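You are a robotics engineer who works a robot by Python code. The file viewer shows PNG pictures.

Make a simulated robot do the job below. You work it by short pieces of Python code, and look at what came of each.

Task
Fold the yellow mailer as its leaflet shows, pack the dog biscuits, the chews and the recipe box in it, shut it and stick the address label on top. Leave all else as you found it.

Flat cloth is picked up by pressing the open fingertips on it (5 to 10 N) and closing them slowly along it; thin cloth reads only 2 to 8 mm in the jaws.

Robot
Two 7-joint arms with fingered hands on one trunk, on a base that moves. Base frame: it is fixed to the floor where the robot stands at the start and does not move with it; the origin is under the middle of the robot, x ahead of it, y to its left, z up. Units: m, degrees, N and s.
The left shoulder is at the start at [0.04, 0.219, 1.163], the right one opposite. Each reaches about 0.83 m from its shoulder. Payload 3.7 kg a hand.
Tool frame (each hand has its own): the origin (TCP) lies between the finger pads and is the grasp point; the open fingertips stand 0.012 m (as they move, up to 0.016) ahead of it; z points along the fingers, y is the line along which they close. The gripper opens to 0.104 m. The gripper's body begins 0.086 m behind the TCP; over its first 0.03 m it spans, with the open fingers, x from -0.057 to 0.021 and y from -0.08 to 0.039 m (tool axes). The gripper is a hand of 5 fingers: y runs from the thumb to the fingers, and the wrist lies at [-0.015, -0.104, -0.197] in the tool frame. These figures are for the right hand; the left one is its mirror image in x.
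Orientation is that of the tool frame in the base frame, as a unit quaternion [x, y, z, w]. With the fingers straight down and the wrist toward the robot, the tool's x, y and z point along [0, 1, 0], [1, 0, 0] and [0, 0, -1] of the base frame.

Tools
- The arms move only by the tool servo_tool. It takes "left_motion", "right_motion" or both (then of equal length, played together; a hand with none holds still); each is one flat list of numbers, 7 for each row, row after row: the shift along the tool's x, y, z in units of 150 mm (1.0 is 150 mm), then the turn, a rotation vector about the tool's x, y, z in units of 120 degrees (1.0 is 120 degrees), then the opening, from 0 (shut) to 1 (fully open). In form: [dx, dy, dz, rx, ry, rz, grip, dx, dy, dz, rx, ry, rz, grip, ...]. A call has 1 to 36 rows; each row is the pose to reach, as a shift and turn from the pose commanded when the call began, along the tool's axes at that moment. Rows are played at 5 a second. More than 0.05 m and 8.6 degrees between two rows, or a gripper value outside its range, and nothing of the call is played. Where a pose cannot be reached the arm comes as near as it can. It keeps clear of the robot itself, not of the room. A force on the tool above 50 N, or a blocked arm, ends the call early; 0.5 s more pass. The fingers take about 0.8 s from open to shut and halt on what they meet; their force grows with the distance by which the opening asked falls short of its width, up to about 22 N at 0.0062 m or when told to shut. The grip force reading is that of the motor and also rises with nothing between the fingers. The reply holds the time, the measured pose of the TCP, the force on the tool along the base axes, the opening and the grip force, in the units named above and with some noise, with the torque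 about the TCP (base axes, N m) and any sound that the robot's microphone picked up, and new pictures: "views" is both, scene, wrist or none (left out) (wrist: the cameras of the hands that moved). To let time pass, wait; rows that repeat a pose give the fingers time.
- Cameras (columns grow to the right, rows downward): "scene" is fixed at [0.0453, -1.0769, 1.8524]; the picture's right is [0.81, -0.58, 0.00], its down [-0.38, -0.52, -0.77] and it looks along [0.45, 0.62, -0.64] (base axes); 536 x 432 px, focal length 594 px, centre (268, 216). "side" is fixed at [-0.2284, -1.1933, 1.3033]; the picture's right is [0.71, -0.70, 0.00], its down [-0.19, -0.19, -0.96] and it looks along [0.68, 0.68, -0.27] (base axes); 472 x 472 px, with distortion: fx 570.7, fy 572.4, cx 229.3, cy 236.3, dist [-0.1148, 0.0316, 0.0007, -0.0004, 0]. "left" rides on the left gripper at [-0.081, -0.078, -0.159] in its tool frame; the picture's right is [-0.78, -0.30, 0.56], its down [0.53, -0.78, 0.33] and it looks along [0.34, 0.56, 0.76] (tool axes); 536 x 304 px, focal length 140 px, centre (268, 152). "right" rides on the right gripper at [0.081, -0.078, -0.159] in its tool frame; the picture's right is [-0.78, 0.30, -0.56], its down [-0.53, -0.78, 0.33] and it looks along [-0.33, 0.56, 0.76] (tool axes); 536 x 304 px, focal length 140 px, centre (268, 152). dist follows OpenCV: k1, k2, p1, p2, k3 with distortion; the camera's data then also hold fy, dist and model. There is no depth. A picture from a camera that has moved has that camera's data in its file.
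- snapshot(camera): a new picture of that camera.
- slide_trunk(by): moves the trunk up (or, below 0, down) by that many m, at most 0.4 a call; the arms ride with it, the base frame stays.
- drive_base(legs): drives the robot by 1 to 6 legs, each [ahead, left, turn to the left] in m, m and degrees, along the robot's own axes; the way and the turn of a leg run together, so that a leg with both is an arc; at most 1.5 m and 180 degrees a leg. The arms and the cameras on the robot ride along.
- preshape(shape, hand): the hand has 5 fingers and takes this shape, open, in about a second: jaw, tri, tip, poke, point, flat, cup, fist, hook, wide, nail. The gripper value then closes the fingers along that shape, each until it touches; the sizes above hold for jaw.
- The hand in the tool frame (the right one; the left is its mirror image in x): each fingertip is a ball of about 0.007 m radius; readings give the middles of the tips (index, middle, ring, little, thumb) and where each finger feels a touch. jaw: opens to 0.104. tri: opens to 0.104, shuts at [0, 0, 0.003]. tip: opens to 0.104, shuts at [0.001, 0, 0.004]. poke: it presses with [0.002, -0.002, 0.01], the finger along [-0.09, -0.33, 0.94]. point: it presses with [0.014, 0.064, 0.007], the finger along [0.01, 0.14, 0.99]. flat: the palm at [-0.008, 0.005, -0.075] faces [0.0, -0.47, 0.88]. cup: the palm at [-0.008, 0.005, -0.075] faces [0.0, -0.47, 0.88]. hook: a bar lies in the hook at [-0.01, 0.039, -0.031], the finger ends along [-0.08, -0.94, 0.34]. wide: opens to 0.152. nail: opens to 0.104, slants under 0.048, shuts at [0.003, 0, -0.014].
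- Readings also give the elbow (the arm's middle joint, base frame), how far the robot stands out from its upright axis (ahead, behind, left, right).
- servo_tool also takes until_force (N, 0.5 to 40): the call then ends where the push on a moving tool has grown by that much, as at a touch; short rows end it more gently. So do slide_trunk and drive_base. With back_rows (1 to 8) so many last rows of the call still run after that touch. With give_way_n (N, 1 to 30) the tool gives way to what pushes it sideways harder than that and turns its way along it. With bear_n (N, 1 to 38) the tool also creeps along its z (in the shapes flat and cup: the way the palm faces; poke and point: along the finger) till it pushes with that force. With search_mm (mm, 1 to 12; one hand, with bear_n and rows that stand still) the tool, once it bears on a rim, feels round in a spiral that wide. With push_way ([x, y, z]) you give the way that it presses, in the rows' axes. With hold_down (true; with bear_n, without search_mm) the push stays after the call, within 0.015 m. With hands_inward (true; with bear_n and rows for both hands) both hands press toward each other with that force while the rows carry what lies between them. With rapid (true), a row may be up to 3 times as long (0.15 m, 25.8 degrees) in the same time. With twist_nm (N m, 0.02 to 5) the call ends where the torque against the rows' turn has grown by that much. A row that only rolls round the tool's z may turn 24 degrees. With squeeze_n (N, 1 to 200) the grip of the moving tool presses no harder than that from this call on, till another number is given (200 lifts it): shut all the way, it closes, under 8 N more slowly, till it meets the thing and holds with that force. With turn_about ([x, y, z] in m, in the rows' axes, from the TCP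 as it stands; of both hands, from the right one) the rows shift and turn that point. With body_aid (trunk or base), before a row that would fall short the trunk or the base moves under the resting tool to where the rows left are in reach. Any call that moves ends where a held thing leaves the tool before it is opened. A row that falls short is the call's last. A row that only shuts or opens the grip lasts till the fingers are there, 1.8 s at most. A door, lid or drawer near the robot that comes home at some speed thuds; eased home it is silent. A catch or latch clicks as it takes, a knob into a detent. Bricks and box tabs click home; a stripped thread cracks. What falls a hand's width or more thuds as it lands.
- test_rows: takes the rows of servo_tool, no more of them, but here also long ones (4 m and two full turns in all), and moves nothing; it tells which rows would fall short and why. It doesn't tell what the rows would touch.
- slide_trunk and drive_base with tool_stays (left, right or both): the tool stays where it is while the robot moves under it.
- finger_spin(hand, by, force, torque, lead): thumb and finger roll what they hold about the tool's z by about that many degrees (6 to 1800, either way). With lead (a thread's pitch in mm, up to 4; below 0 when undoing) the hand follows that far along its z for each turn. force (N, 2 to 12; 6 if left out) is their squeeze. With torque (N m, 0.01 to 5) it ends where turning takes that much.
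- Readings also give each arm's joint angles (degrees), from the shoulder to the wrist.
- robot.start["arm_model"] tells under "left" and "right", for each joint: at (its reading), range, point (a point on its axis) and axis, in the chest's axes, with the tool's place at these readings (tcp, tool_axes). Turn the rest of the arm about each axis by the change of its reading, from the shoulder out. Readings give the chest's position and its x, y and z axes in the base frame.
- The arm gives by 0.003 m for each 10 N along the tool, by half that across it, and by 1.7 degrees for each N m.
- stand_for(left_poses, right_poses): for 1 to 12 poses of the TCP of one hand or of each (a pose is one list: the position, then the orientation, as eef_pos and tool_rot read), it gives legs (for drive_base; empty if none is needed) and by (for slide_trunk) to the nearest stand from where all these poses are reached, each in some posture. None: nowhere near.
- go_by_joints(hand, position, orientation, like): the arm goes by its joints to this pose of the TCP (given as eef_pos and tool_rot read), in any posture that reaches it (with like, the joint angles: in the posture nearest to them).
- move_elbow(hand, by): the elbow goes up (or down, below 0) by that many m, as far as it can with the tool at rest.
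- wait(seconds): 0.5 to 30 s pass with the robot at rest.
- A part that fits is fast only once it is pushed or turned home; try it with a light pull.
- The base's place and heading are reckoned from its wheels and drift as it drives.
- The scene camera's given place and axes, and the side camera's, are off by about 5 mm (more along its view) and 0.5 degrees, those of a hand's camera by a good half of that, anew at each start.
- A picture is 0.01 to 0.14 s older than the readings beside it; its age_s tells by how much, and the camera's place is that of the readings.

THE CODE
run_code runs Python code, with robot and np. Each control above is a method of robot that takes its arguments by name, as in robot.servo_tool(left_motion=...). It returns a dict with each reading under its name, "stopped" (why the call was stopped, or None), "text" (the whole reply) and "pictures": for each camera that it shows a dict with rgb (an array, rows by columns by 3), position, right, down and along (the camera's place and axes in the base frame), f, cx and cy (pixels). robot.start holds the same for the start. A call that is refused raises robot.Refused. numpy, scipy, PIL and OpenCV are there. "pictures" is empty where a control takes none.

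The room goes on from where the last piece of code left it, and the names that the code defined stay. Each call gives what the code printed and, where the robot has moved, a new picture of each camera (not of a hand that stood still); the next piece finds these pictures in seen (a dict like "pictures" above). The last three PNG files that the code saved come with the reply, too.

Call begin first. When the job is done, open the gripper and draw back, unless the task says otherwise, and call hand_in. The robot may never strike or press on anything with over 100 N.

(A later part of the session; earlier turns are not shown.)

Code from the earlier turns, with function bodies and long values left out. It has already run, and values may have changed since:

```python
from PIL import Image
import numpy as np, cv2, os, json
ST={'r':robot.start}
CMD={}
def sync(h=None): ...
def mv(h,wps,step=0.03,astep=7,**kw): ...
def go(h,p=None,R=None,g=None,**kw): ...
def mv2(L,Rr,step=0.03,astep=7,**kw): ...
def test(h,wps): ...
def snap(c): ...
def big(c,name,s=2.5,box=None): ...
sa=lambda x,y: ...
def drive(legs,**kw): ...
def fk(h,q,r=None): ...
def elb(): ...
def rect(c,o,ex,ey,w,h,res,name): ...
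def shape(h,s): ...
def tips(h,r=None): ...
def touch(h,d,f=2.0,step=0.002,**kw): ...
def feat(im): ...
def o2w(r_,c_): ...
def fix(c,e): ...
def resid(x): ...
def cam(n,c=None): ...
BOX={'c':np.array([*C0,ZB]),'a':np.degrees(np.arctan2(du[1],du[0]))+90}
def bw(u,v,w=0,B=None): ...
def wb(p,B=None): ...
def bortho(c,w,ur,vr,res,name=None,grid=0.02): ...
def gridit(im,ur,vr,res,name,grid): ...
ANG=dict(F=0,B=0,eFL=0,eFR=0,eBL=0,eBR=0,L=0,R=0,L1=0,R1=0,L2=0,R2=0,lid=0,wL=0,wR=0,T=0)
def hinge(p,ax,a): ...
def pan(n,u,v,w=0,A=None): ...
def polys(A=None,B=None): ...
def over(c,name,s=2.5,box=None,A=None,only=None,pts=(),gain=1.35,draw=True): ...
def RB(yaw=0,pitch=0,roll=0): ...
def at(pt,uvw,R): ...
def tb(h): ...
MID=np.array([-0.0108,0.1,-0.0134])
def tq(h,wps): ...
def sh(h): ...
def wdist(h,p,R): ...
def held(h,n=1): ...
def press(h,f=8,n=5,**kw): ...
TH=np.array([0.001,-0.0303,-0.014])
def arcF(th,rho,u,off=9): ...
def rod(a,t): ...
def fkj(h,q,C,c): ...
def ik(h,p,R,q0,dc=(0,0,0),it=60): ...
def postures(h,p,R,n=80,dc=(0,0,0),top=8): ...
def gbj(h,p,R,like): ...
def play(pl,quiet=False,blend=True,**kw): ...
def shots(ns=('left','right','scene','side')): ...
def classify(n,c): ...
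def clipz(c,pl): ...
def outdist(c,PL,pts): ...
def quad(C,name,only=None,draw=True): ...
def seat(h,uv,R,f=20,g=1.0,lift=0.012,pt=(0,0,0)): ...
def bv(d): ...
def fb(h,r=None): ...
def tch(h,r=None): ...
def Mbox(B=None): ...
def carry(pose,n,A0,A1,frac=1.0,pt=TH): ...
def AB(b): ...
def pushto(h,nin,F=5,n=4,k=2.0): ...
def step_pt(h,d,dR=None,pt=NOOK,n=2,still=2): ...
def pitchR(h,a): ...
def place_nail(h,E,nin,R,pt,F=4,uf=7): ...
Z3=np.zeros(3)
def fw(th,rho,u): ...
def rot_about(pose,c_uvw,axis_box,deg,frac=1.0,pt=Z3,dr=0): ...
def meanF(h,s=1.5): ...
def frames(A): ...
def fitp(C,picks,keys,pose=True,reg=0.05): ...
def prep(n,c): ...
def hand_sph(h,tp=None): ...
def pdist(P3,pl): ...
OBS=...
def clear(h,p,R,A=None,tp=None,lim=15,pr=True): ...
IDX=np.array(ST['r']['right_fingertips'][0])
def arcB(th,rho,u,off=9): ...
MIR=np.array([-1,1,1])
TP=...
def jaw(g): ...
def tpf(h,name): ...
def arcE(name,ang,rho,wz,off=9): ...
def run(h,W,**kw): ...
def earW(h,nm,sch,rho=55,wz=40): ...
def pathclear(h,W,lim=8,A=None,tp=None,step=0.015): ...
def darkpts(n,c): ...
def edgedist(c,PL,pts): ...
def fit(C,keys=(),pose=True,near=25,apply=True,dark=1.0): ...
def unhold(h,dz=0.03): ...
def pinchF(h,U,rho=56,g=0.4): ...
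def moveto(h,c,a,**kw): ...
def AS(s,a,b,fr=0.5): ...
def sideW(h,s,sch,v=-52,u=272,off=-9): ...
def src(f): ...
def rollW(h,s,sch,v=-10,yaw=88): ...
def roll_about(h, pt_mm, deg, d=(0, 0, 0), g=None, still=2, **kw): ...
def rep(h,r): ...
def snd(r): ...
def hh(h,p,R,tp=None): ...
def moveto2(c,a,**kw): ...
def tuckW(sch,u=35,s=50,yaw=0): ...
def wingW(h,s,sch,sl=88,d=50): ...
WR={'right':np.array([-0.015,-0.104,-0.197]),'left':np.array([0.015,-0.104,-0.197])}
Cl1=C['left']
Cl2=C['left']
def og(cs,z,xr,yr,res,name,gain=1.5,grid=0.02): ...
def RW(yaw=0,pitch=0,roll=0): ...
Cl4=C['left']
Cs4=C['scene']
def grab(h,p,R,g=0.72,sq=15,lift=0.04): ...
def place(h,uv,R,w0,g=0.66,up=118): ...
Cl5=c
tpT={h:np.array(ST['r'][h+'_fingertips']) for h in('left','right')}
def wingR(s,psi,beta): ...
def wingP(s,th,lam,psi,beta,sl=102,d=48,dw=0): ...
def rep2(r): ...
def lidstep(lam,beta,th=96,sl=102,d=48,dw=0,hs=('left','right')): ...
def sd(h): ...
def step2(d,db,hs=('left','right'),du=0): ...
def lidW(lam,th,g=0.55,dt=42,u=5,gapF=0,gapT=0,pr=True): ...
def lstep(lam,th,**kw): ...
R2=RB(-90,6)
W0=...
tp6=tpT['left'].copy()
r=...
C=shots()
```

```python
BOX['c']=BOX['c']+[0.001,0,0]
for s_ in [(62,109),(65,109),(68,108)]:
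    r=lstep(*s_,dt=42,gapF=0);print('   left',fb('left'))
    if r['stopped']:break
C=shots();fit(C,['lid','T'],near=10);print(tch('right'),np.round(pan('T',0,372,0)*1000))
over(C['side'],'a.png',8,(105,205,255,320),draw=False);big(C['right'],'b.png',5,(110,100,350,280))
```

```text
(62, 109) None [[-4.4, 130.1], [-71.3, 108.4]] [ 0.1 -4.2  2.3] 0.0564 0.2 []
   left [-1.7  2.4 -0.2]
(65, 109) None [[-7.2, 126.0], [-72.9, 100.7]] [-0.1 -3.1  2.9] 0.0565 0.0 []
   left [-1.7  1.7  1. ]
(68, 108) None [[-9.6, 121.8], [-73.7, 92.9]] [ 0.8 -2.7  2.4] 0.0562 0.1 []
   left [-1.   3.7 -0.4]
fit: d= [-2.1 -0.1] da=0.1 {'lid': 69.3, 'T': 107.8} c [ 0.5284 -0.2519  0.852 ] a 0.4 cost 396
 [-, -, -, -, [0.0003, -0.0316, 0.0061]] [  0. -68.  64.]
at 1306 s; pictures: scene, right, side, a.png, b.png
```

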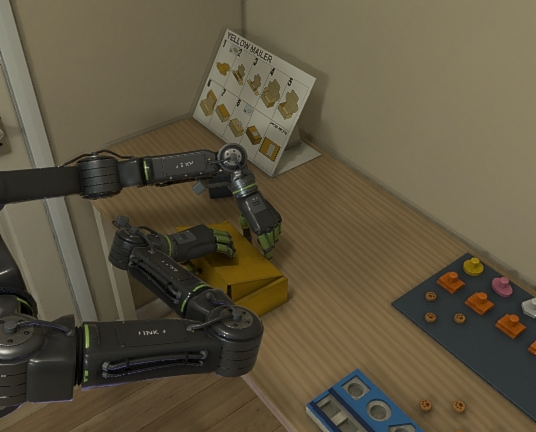

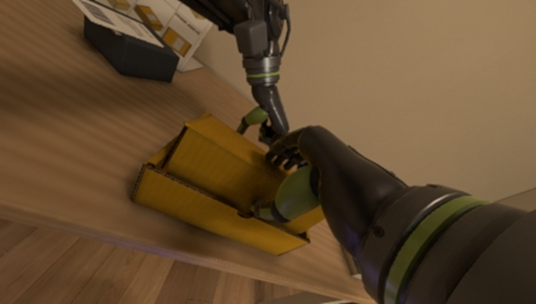

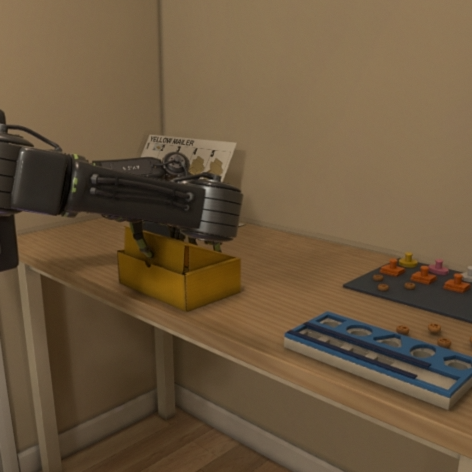

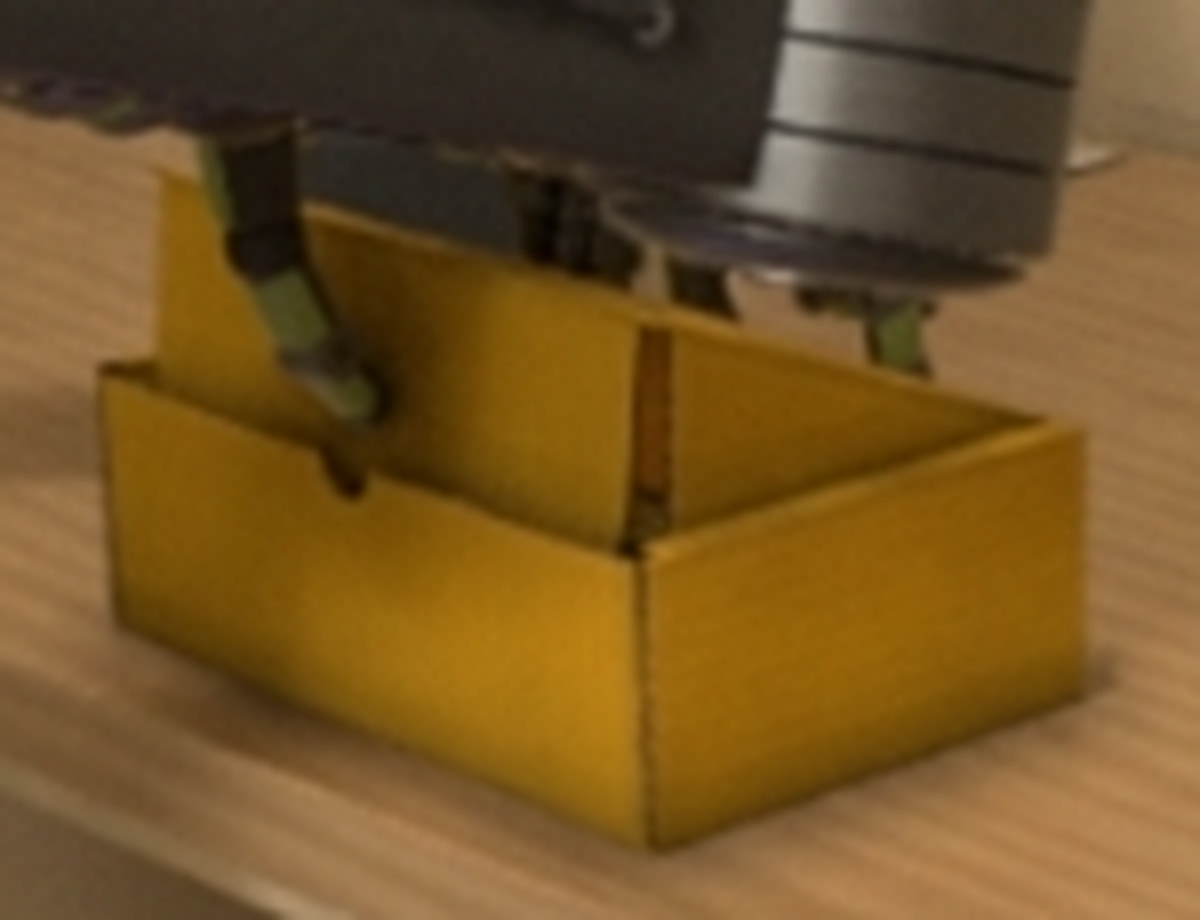

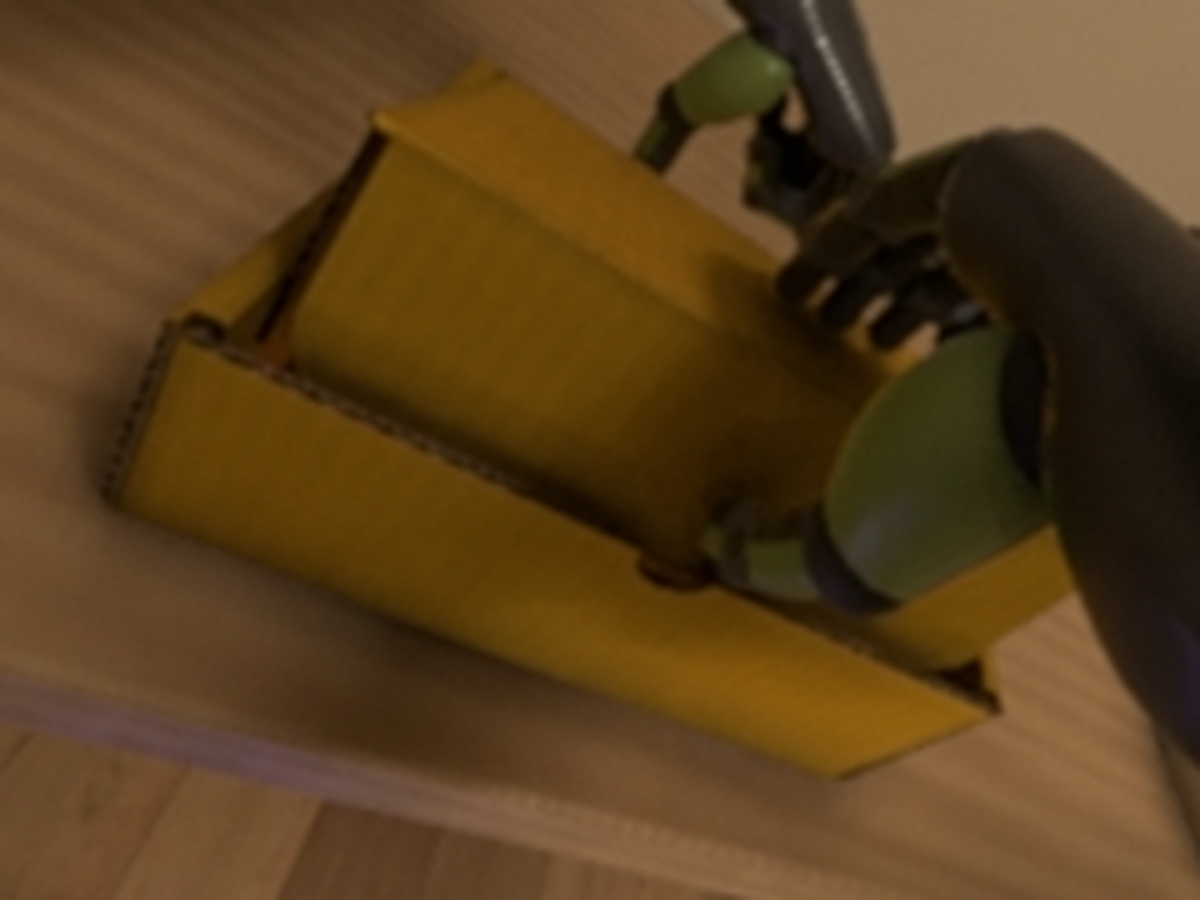

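```python
FT=jaw(0.55)[1]
def lidF(lam,s,pt,u=10,gap=0):
    R=RB(0,pt);return (at(FT,pan('lid',u,154+s,-9-gap,dict(ANG,lid=lam))*1000,R),R,0.55)
def fstep(lam,s,pt,f=12,**kw):
    r=mv('right',[lidF(lam,s,pt,**kw)],step=0.003,astep=2.5,until_force=f,quiet=True,blend=False,views='none')
    print((lam,s),r['stopped'],tb('right')[[1,4],1:].tolist(),fb('right'),fb('left'),tch('right'),snd(r));ANG.update(lid=lam);return r
print(tq('right',[lidF(69,110,18,u=16),lidF(70,125,10),lidF(92,125,8)]))
for a_ in [(69,110,18),(70,125,10),(75,125,9),(80,125,8),(85,125,8)]:
    r=fstep(*a_)
    if r['stopped']:break
C=shots();over(C['side'],'a.png',8,(105,205,255,320),draw=False);big(C['right'],'b.png',5,(110,100,350,280))
```

```text
every row is in reach
(69, 110) None [[-23.8, 125.1], [-91.8, 103.4]] [-0.  -0.2  0.2] [0.5 1.6 0.1]  [[0.0061, 0.0306, 0.0095], -, -, -, -] []
t=1310.1 stop=stopped in row 6 (left hand): the held thing left the tool; the commanded pose is now the measured one
 r p=[ 0.4605 -0.2527  0.9783] dp=[0. 0. 0.] dA=0.0 F=[1.1, 0.3, 3.4] T=[0.0, -0.06, 0.02] w=0.0578 gf=0.1
  | right_touch: [-, [-0.0111, 0.0346, 0.0118], -, -, -]
  | right joints allow a turn about the tool's z of: [80.0, -250.0]
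  | stopped in row 6 (left hand): the held thing left the tool; the commanded pose is now the measured one
(70, 125) stopped in row 6 (left hand): the held thing left the tool; the commanded pose is now the measured one [[-33.4, 129.8], [-103.4, 115.5]] [-0.3  1.1  3.4] [ 0.4  0.2 -0.1]  [-, [-0.0111, 0.0346, 0.0118], -, -, -] ['stopped in row 6 (left hand): the held thing left the tool; the commanded pose is now the measured one']
at 1310 s; pictures: scene, right, side, a.png, b.png
```

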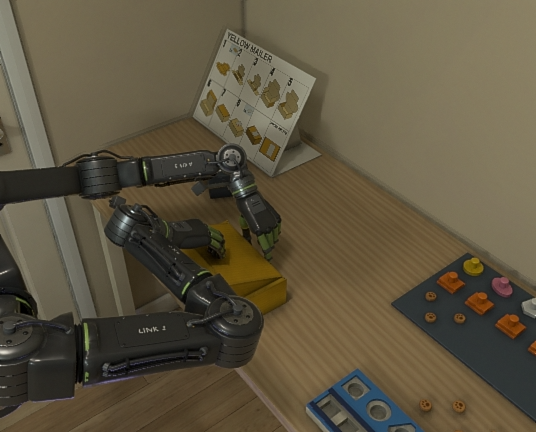

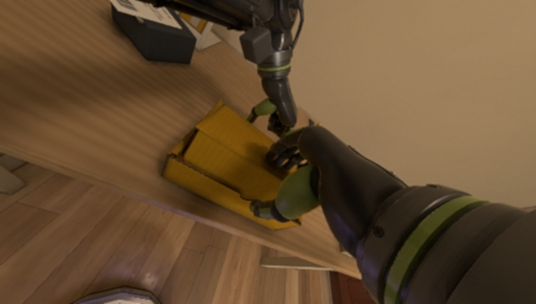

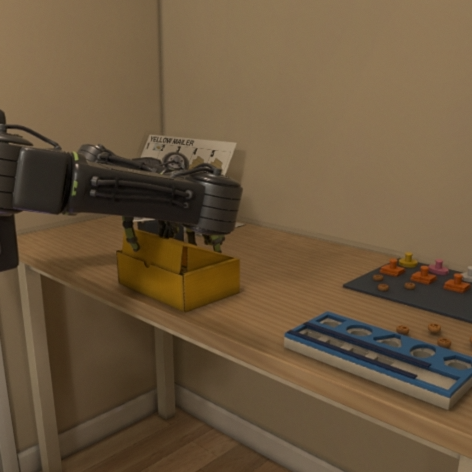

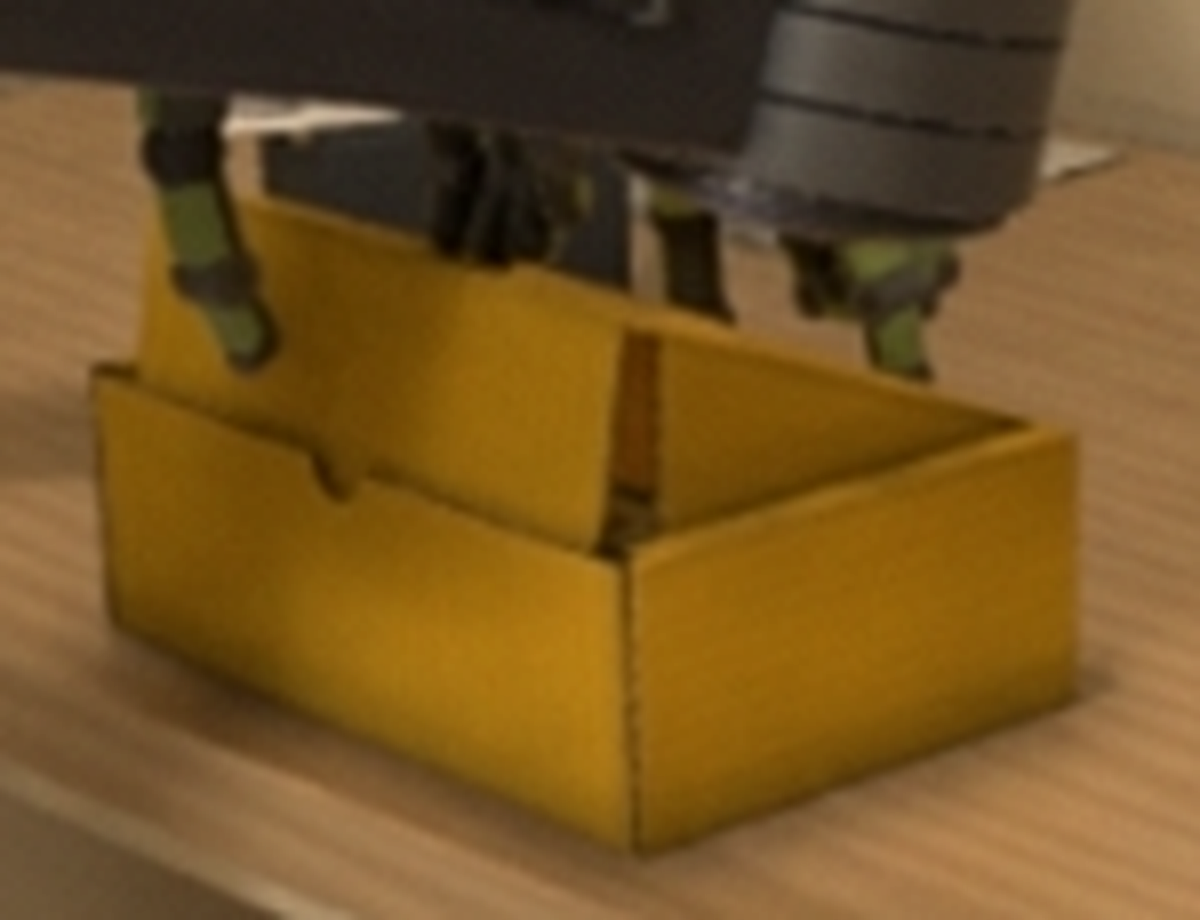

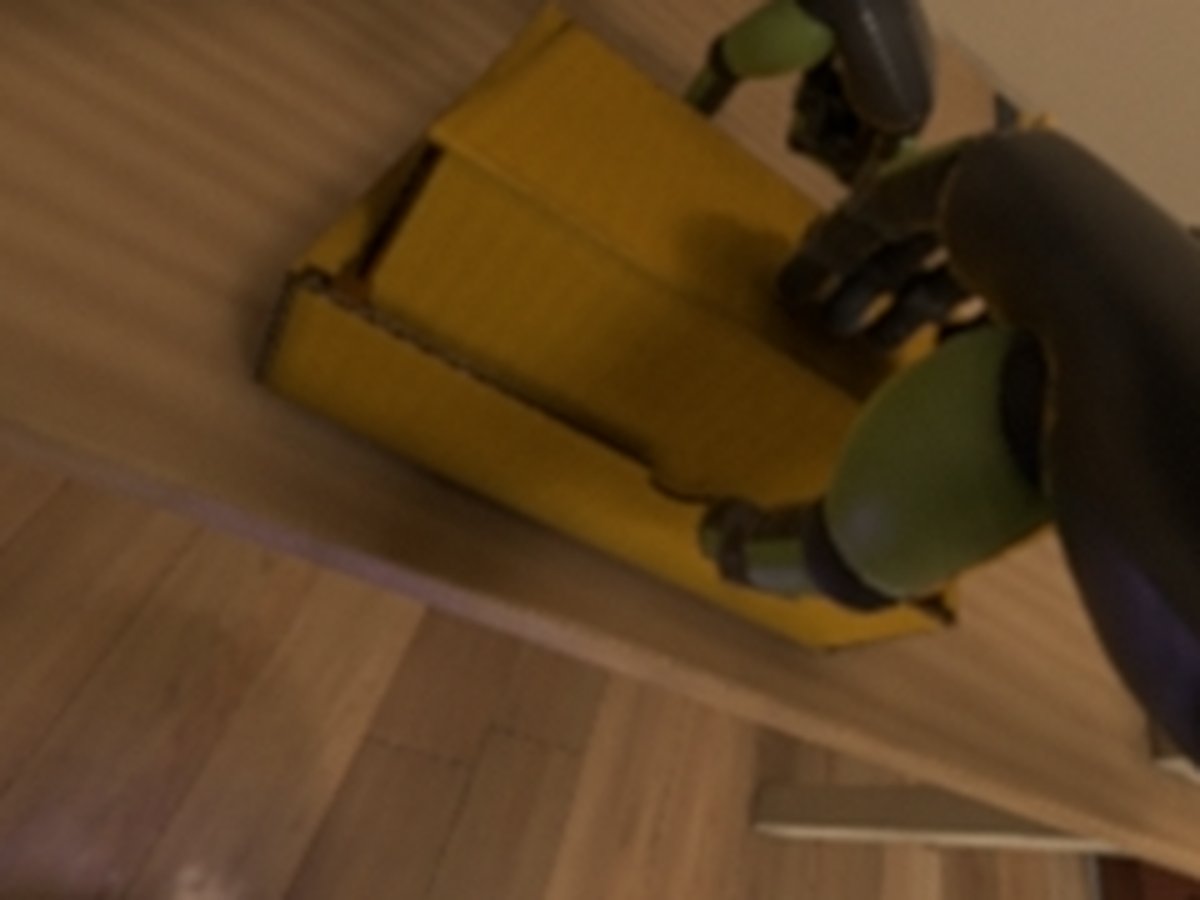

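```python
ANG.update(lid=70,T=102);fit(C,['lid'],near=8);sync('left')
for a_ in [(75,122,9),(80,122,8),(84,122,8),(87,122,8),(89,122,8),(90.5,122,8)]:
    r=fstep(*a_)
    if r['stopped']:break
C=shots();over(C['side'],'a.png',8,(105,205,255,320),draw=False);big(C['right'],'b.png',5,(110,100,350,280))
```

```text
fit: d= [-1.   0.1] da=-0.6 {'lid': 68.8} c [ 0.5273 -0.2518  0.852 ] a -0.2 cost 396
(75, 122) None [[-38.2, 116.2], [-110.3, 106.3]] [1.1 1.  1.9] [-0.4  0.8 -0.6]  [-, [-0.0111, 0.0349, 0.0134], -, -, -] []
(80, 122) None [[-41.0, 105.7], [-113.8, 95.9]] [-0.4  0.6  1.9] [ 1.   0.5 -0.6]  [-, [-0.0095, 0.0358, 0.0123], -, -, -] []
(84, 122) None [[-44.2, 98.8], [-116.1, 87.7]] [0.6 0.4 2.3] [-0.2 -0.   0. ]  [-, [-0.009, 0.0349, 0.0106], -, -, -] []
(87, 122) None [[-45.6, 92.3], [-116.7, 82.1]] [0.2 0.6 2.5] [0.3 0.1 0.2]  [-, [-0.0093, 0.034, 0.0111], -, -, -] []
(89, 122) None [[-46.7, 88.3], [-117.8, 78.1]] [-1.4 -0.5  0.9] [-0.4 -1.1 -0.6]  [-, [-0.0085, 0.0352, 0.0116], -, -, -] []
(90.5, 122) None [[-45.1, 84.9], [-117.5, 75.0]] [0.4 0.7 2. ] [-0.1  1.2 -0.6]  [-, [-0.0097, 0.0355, 0.0125], -, -, -] []
at 1316 s; pictures: scene, right, side, a.png, b.png
```

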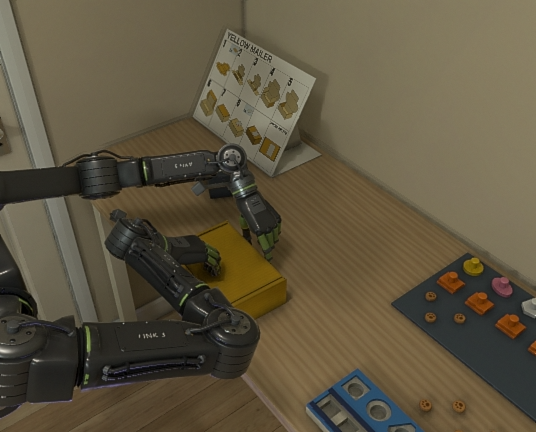

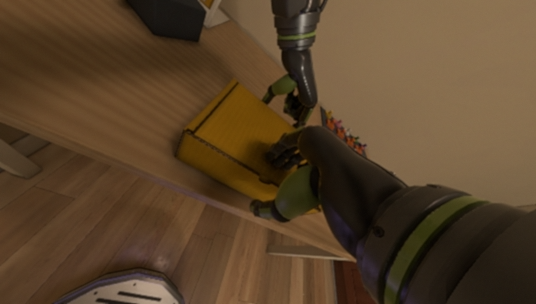

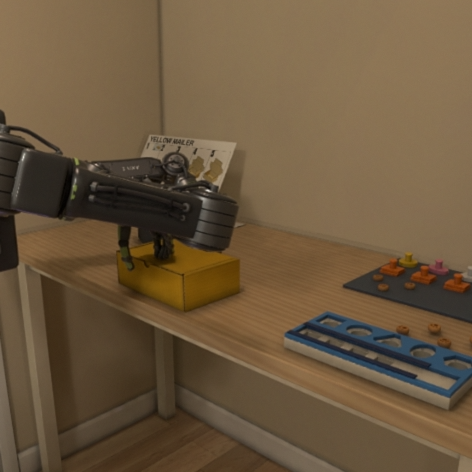

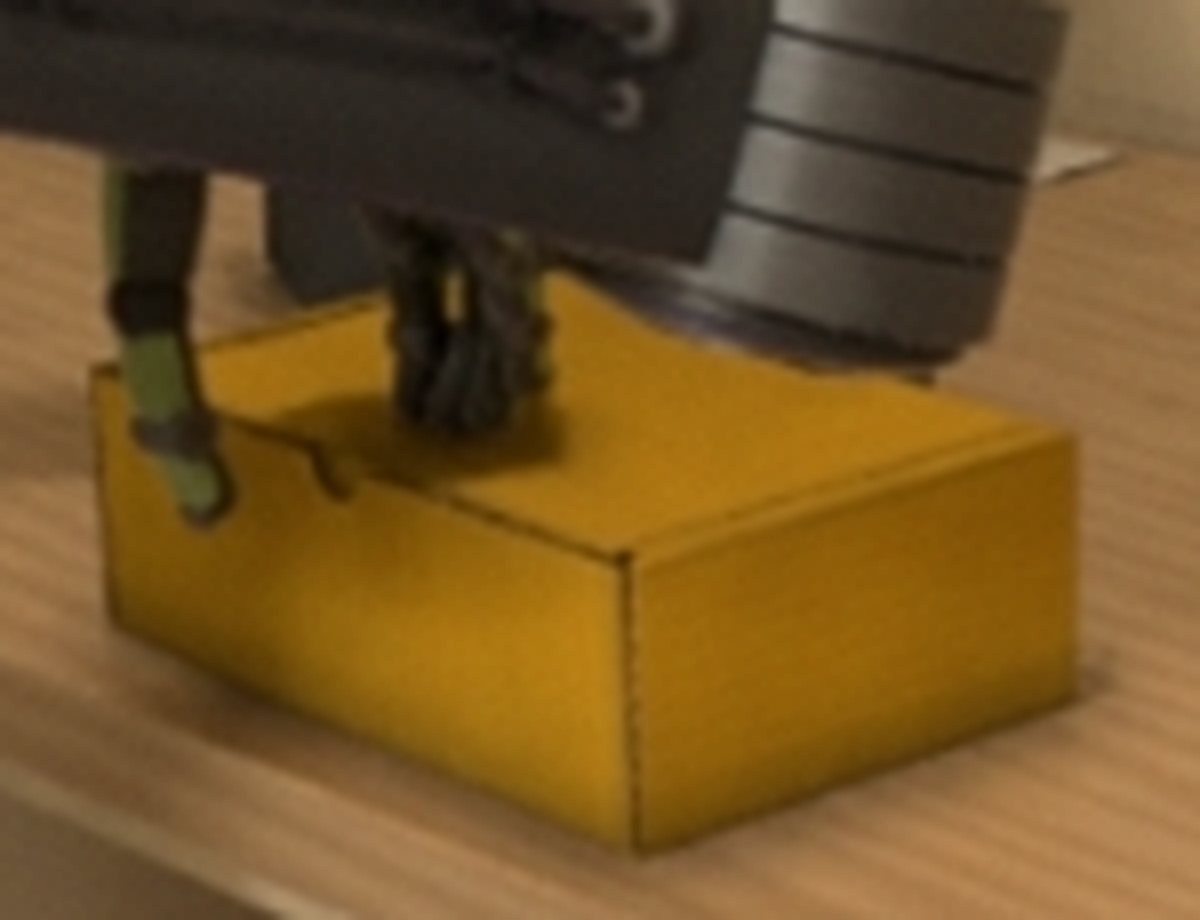

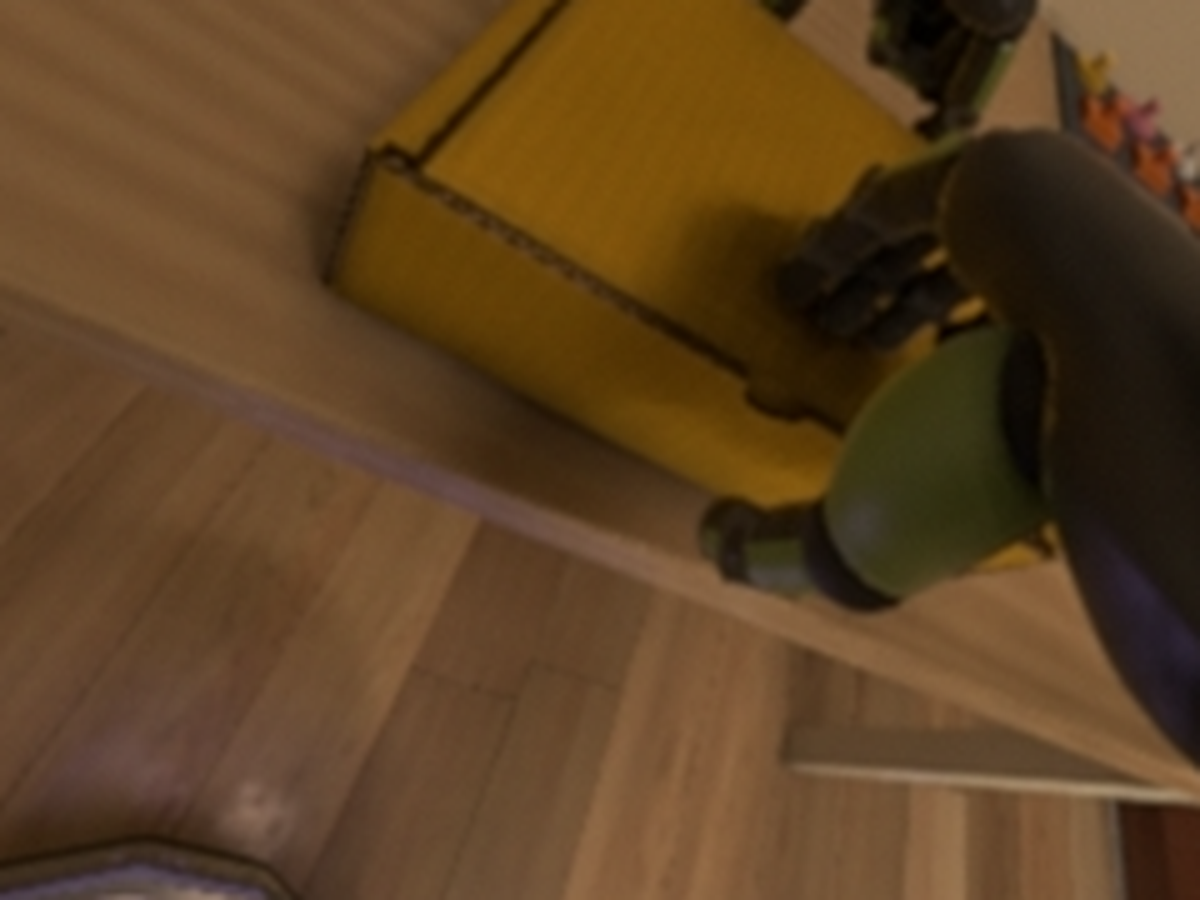

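```python
print(tb('right'),tb('left'))
p,R=CMD['right']
r=mv('right',[(p+[0,0,0.012],R)],step=0.003,views='none');rep('right',r)
r=mv('right',[(p+[-0.04,-0.02,0.08],R)],step=0.02,views='none');rep('right',r)
ANG.update(T=90,wL=90,wR=90);print(ANG)
C=shots();quad(C,'a.png',only=['lid'],draw=True);quad(C,'b.png',draw=False)
```

```text
[[  -7.1  -45.4   85.7]
 [  10.   -45.1   84.9]
 [  26.   -45.9   89. ]
 [  41.7  -44.9  101.2]
 [  -1.7 -117.5   75. ]] [[ 39.   86.7  56.1]
 [ -7.5  95.2 101.9]
 [-11.8 112.1 111.3]
 [-15.3 123.1 116.9]
 [-37.2  86.3  48.6]]
t=1317.3 stop=None
 r p=[ 0.4478 -0.2504  0.9467] dp=[ 1.3  0.2 -1.2] dA=0.3 F=[0.8, -0.2, -0.1] T=[-0.04, 0.01, -0.01] w=0.0576 gf=0.0
  | right joints allow a turn about the tool's z of: [80.0, -250.0]
None [[-7.0, -43.6, 96.6], [10.2, -44.1, 94.7], [26.1, -44.1, 99.8], [-1.6, -115.7, 86.1]] F [ 0.2  0.8 -0.1] [-0.2 -0.2  0.7] T [-0.04, 0.01, -0.01] w 0.0576 0.0 []
t=1319.3 stop=None
 r p=[ 0.4063 -0.2702  1.0156] dp=[-0.2  0.4 -0.3] dA=0.3 F=[-0.7, 1.0, -0.1] T=[0.04, 0.01, 0.02] w=0.0575 gf=0.0
  | right joints allow a turn about the tool's z of: [70.0, -260.0]
None [[12.9, -85.1, 165.5], [30.1, -85.5, 163.6], [46.0, -85.5, 168.7], [18.3, -157.1, 155.0]] F [-1.  -0.7 -0.1] [-0.4 -0.2  0.8] T [0.04, 0.01, 0.02] w 0.0575 0.0 []
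{'F': np.float64(89.90879576082924), 'B': 90, 'eFL': 90, 'eFR': 90, 'eBL': 90, 'eBR': 90, 'L': 90, 'R': 90, 'L1': 90, 'R1': 90, 'L2': 90, 'R2': 90, 'lid': 90.5, 'wL': 90, 'wR': 90, 'T': 90, 'tilt': 0, 'roll': 0, 'dz': 0}
at 1319 s; pictures: scene, right, side, a.png, b.png
```

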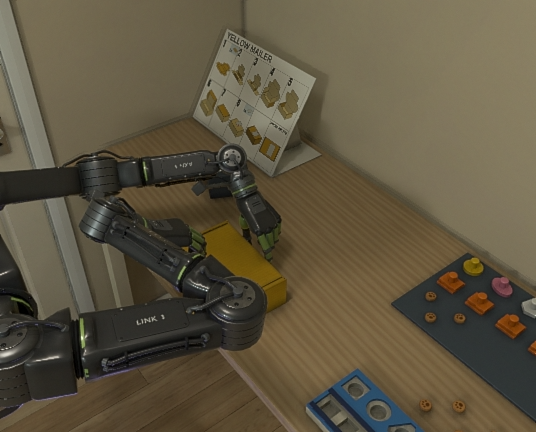

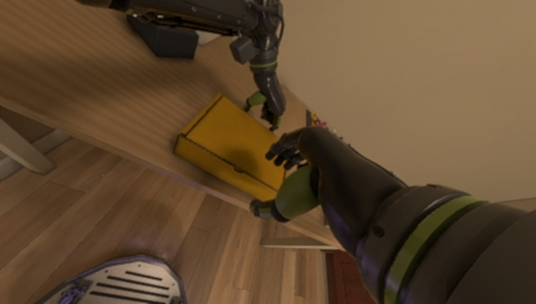

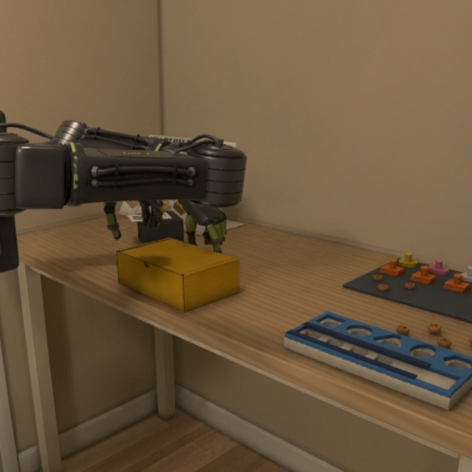

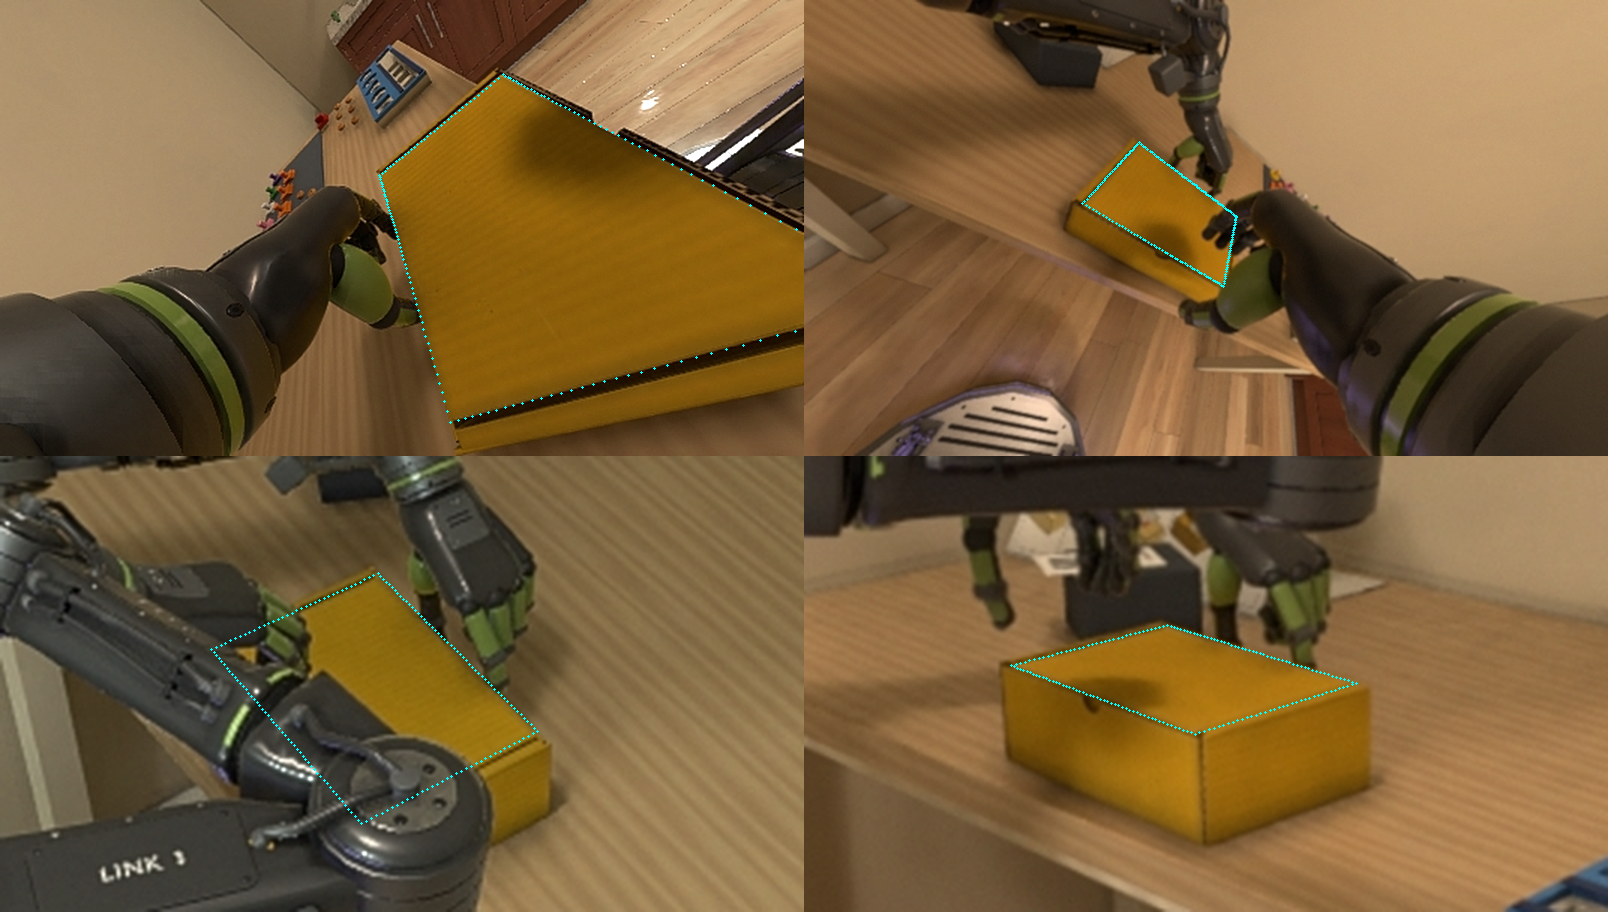

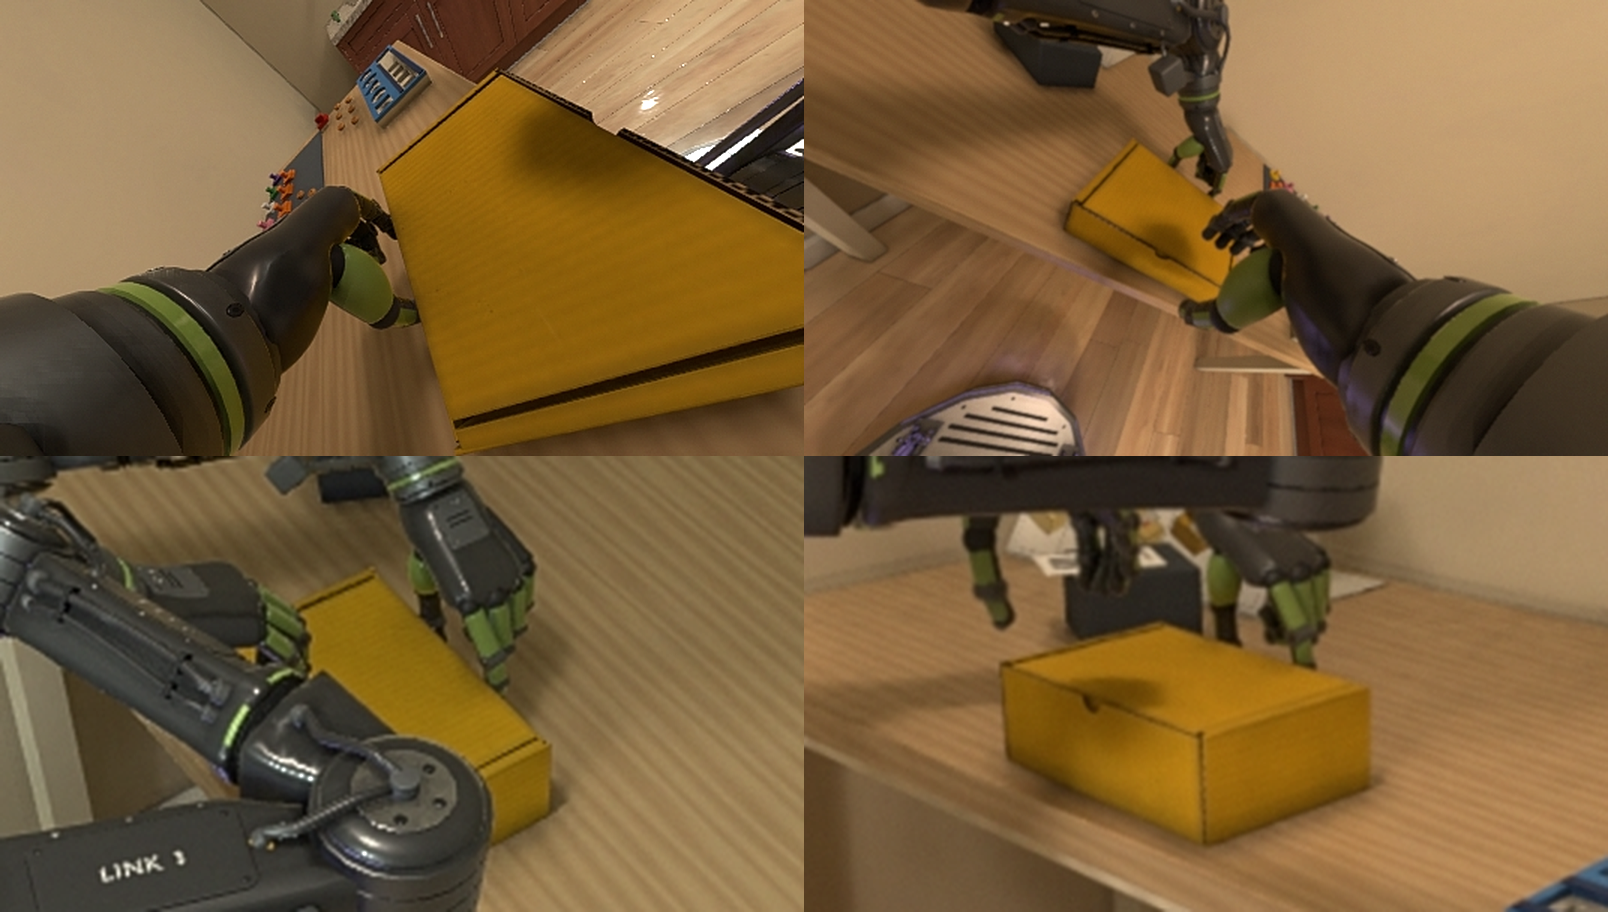

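```python
Cshut=C
p,R=CMD['left'];print(np.round(wb(p)*1000,1),ST['r']['left_joints'] if 'left_joints' in ST['r'] else list(ST['r'].keys()))
q=wb(p)*1000
P=lambda u,v,w: bw(u/1000,v/1000,w/1000)
W=[(P(q[0],q[1]+10,q[2]),R),(P(q[0],q[1]+16,q[2]+52),R),(P(q[0]-100,q[1]+20,q[2]+70),R),(P(-170,60,135),RB(-80,6))]
print(tq('left',W))
r=run('left',W,step=0.02);rep('left',r);elb()
```

```text
[ 0.9 86.9 56.3] ['stopped', 'text', 'time', 'left_eef_pos', 'left_tool_rot', 'left_contact_force', 'left_ft_torque', 'left_gripper_width', 'left_gripper_force', 'left_shape', 'left_fingertips', 'left_joint angles', 'left_elbow', 'right_eef_pos', 'right_tool_rot', 'right_contact_force', 'right_ft_torque', 'right_gripper_width', 'right_gripper_force', 'right_shape', 'right_fingertips', 'right_joint angles', 'right_elbow', "right joints allow a turn about the tool's z of", 'trunk travel left (down, up)', 'robot x, y, heading', 'stands out', 'chest position', 'chest axes', 'pictures']
every row is in reach
t=1322.8 stop=None
 l p=[ 0.5883 -0.0821  0.9873] dp=[ 0.4 -0.1  0.3] dA=0.3 F=[0.0, 0.6, 0.2] T=[-0.02, 0.01, 0.02] w=0.0606 gf=0.0
  | left joints allow a turn about the tool's z of: [40.0, -40.0]
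None [[-132.7, 66.6, 134.9], [-179.8, 67.2, 181.0], [-186.7, 83.1, 190.5], [-207.8, 53.5, 127.8]] F [-0.6 -0.   0.2] [ 0.3 -0.2  0. ] T [-0.02, 0.01, 0.02] w 0.0606 0.0 []
 elbows [0.308, 0.1215, 1.1043] [0.3574, -0.5637, 1.1614] 
 qL [68.6, 34.0, -50.0, 65.5, -82.6, 82.6, 123.3] qR [84.3, 19.4, -83.7, 130.8, 43.9, -110.1, 100.5] trunk [-0.429, 0.043]
at 1323 s; pictures: scene, left, side
```

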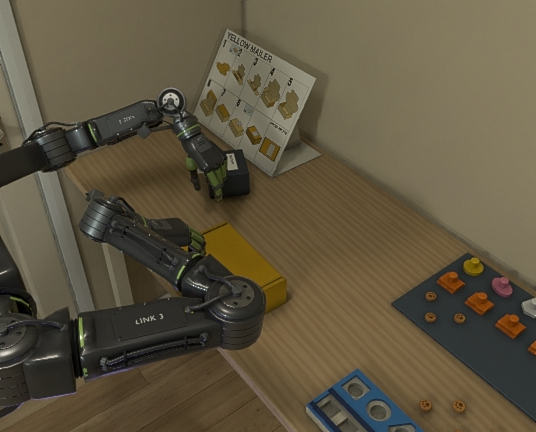

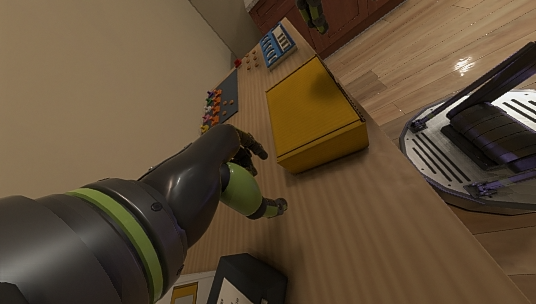

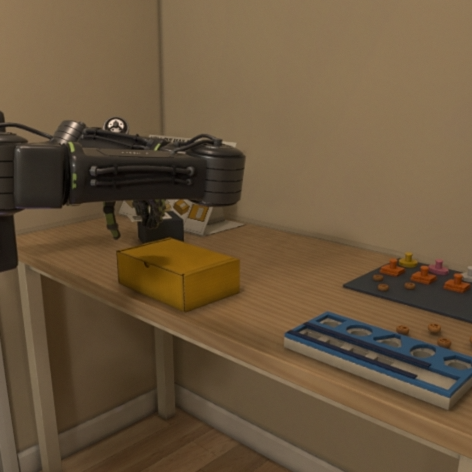

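```python
ims=[np.array(Image.fromarray(np.clip(c['rgb']*1.3,0,255).astype(np.uint8)).resize((804,456),Image.LANCZOS)) for c in (Cl1,Cl2,Cl4,Cl5)]
Image.fromarray(np.vstack([np.hstack(ims[:2]),np.hstack(ims[2:])])).save('a.png')
og([Cl1,Cl2,Cl4,Cl5,Cs4],0.925,(0.6,0.86),(-0.03,0.19),0.0007,'b.png',gain=1.2)
for c in (Cl1,Cl2,Cl4,Cl5):print(c['position'])
print(OBS,Z3,MIR,TH,MID,IDX,TP,tpT,WR)
```

```text
[0.5361 0.0205 1.1387]
[ 0.4531 -0.1938  1.1639]
[0.561  0.0382 1.1911]
[0.4824 0.1086 1.094 ]
{'recipe': ((0.68, 0.78), (-0.66, -0.55), 0.872), 'puzzle': ((0.47, 0.63), (-1.0, -0.595), 0.89), 'mat': ((0.8, 1.1), (-1.0, -0.51), 0.9), 'disp': ((0.65, 0.81), (-0.005, 0.16), 0.935), 'table': ((0.42, 1.1), (-1.2, 0.45), 0.85), 'label': ((0.635, 0.7), (0.05, 0.15), 0.935), 'stack': ((0.492, 0.55), (-0.327, -0.177), 0.888)} [0. 0. 0.] [-1  1  1] [ 0.001  -0.0303 -0.014 ] [-0.0108  0.1    -0.0134] [ 0.0109  0.095  -0.0222] {'point': array([[ 0.0141,  0.0682, -0.002 ],
       [-0.0102, -0.0078, -0.0547],
       [-0.0247, -0.011 , -0.0575],
       [-0.0364, -0.0098, -0.0614],
       [ 0.0183,  0.0319, -0.0263]]), 'poke': array([[ 0.0016,  0.0064,  0.0047],
       [-0.0093, -0.0032, -0.0417],
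       [-0.0255, -0.0074, -0.0513],
       [-0.0394, -0.0078, -0.0558],
       [ 0.0096,  0.0007, -0.0385]]), 'flat': array([[ 0.0109,  0.0944, -0.0228],
       [-0.0108,  0.1   , -0.0134],
       [-0.0312,  0.0891, -0.0152],
       [-0.0531,  0.0649, -0.0255],
       [ 0.045 ,  0.055 , -0.047 ]])} {'left': array([[ 0.0003,  0.0285,  0.0026],
       [ 0.0085, -0.0039, -0.0468],
       [ 0.0256, -0.0066, -0.0553],
       [ 0.0359, -0.008 , -0.0609],
       [-0.0001, -0.0292,  0.0035]]), 'right': array([[ 0.0004,  0.0274,  0.0042],
       [-0.0093, -0.0032, -0.0475],
       [-0.0249, -0.0071, -0.0547],
       [-0.0372, -0.0088, -0.0615],
       [-0.0002, -0.0295,  0.0028]])} {'right': array([-0.015, -0.104, -0.197]), 'left': array([ 0.015, -0.104, -0.197])}
at 1323 s; pictures: a.png, b.png
```

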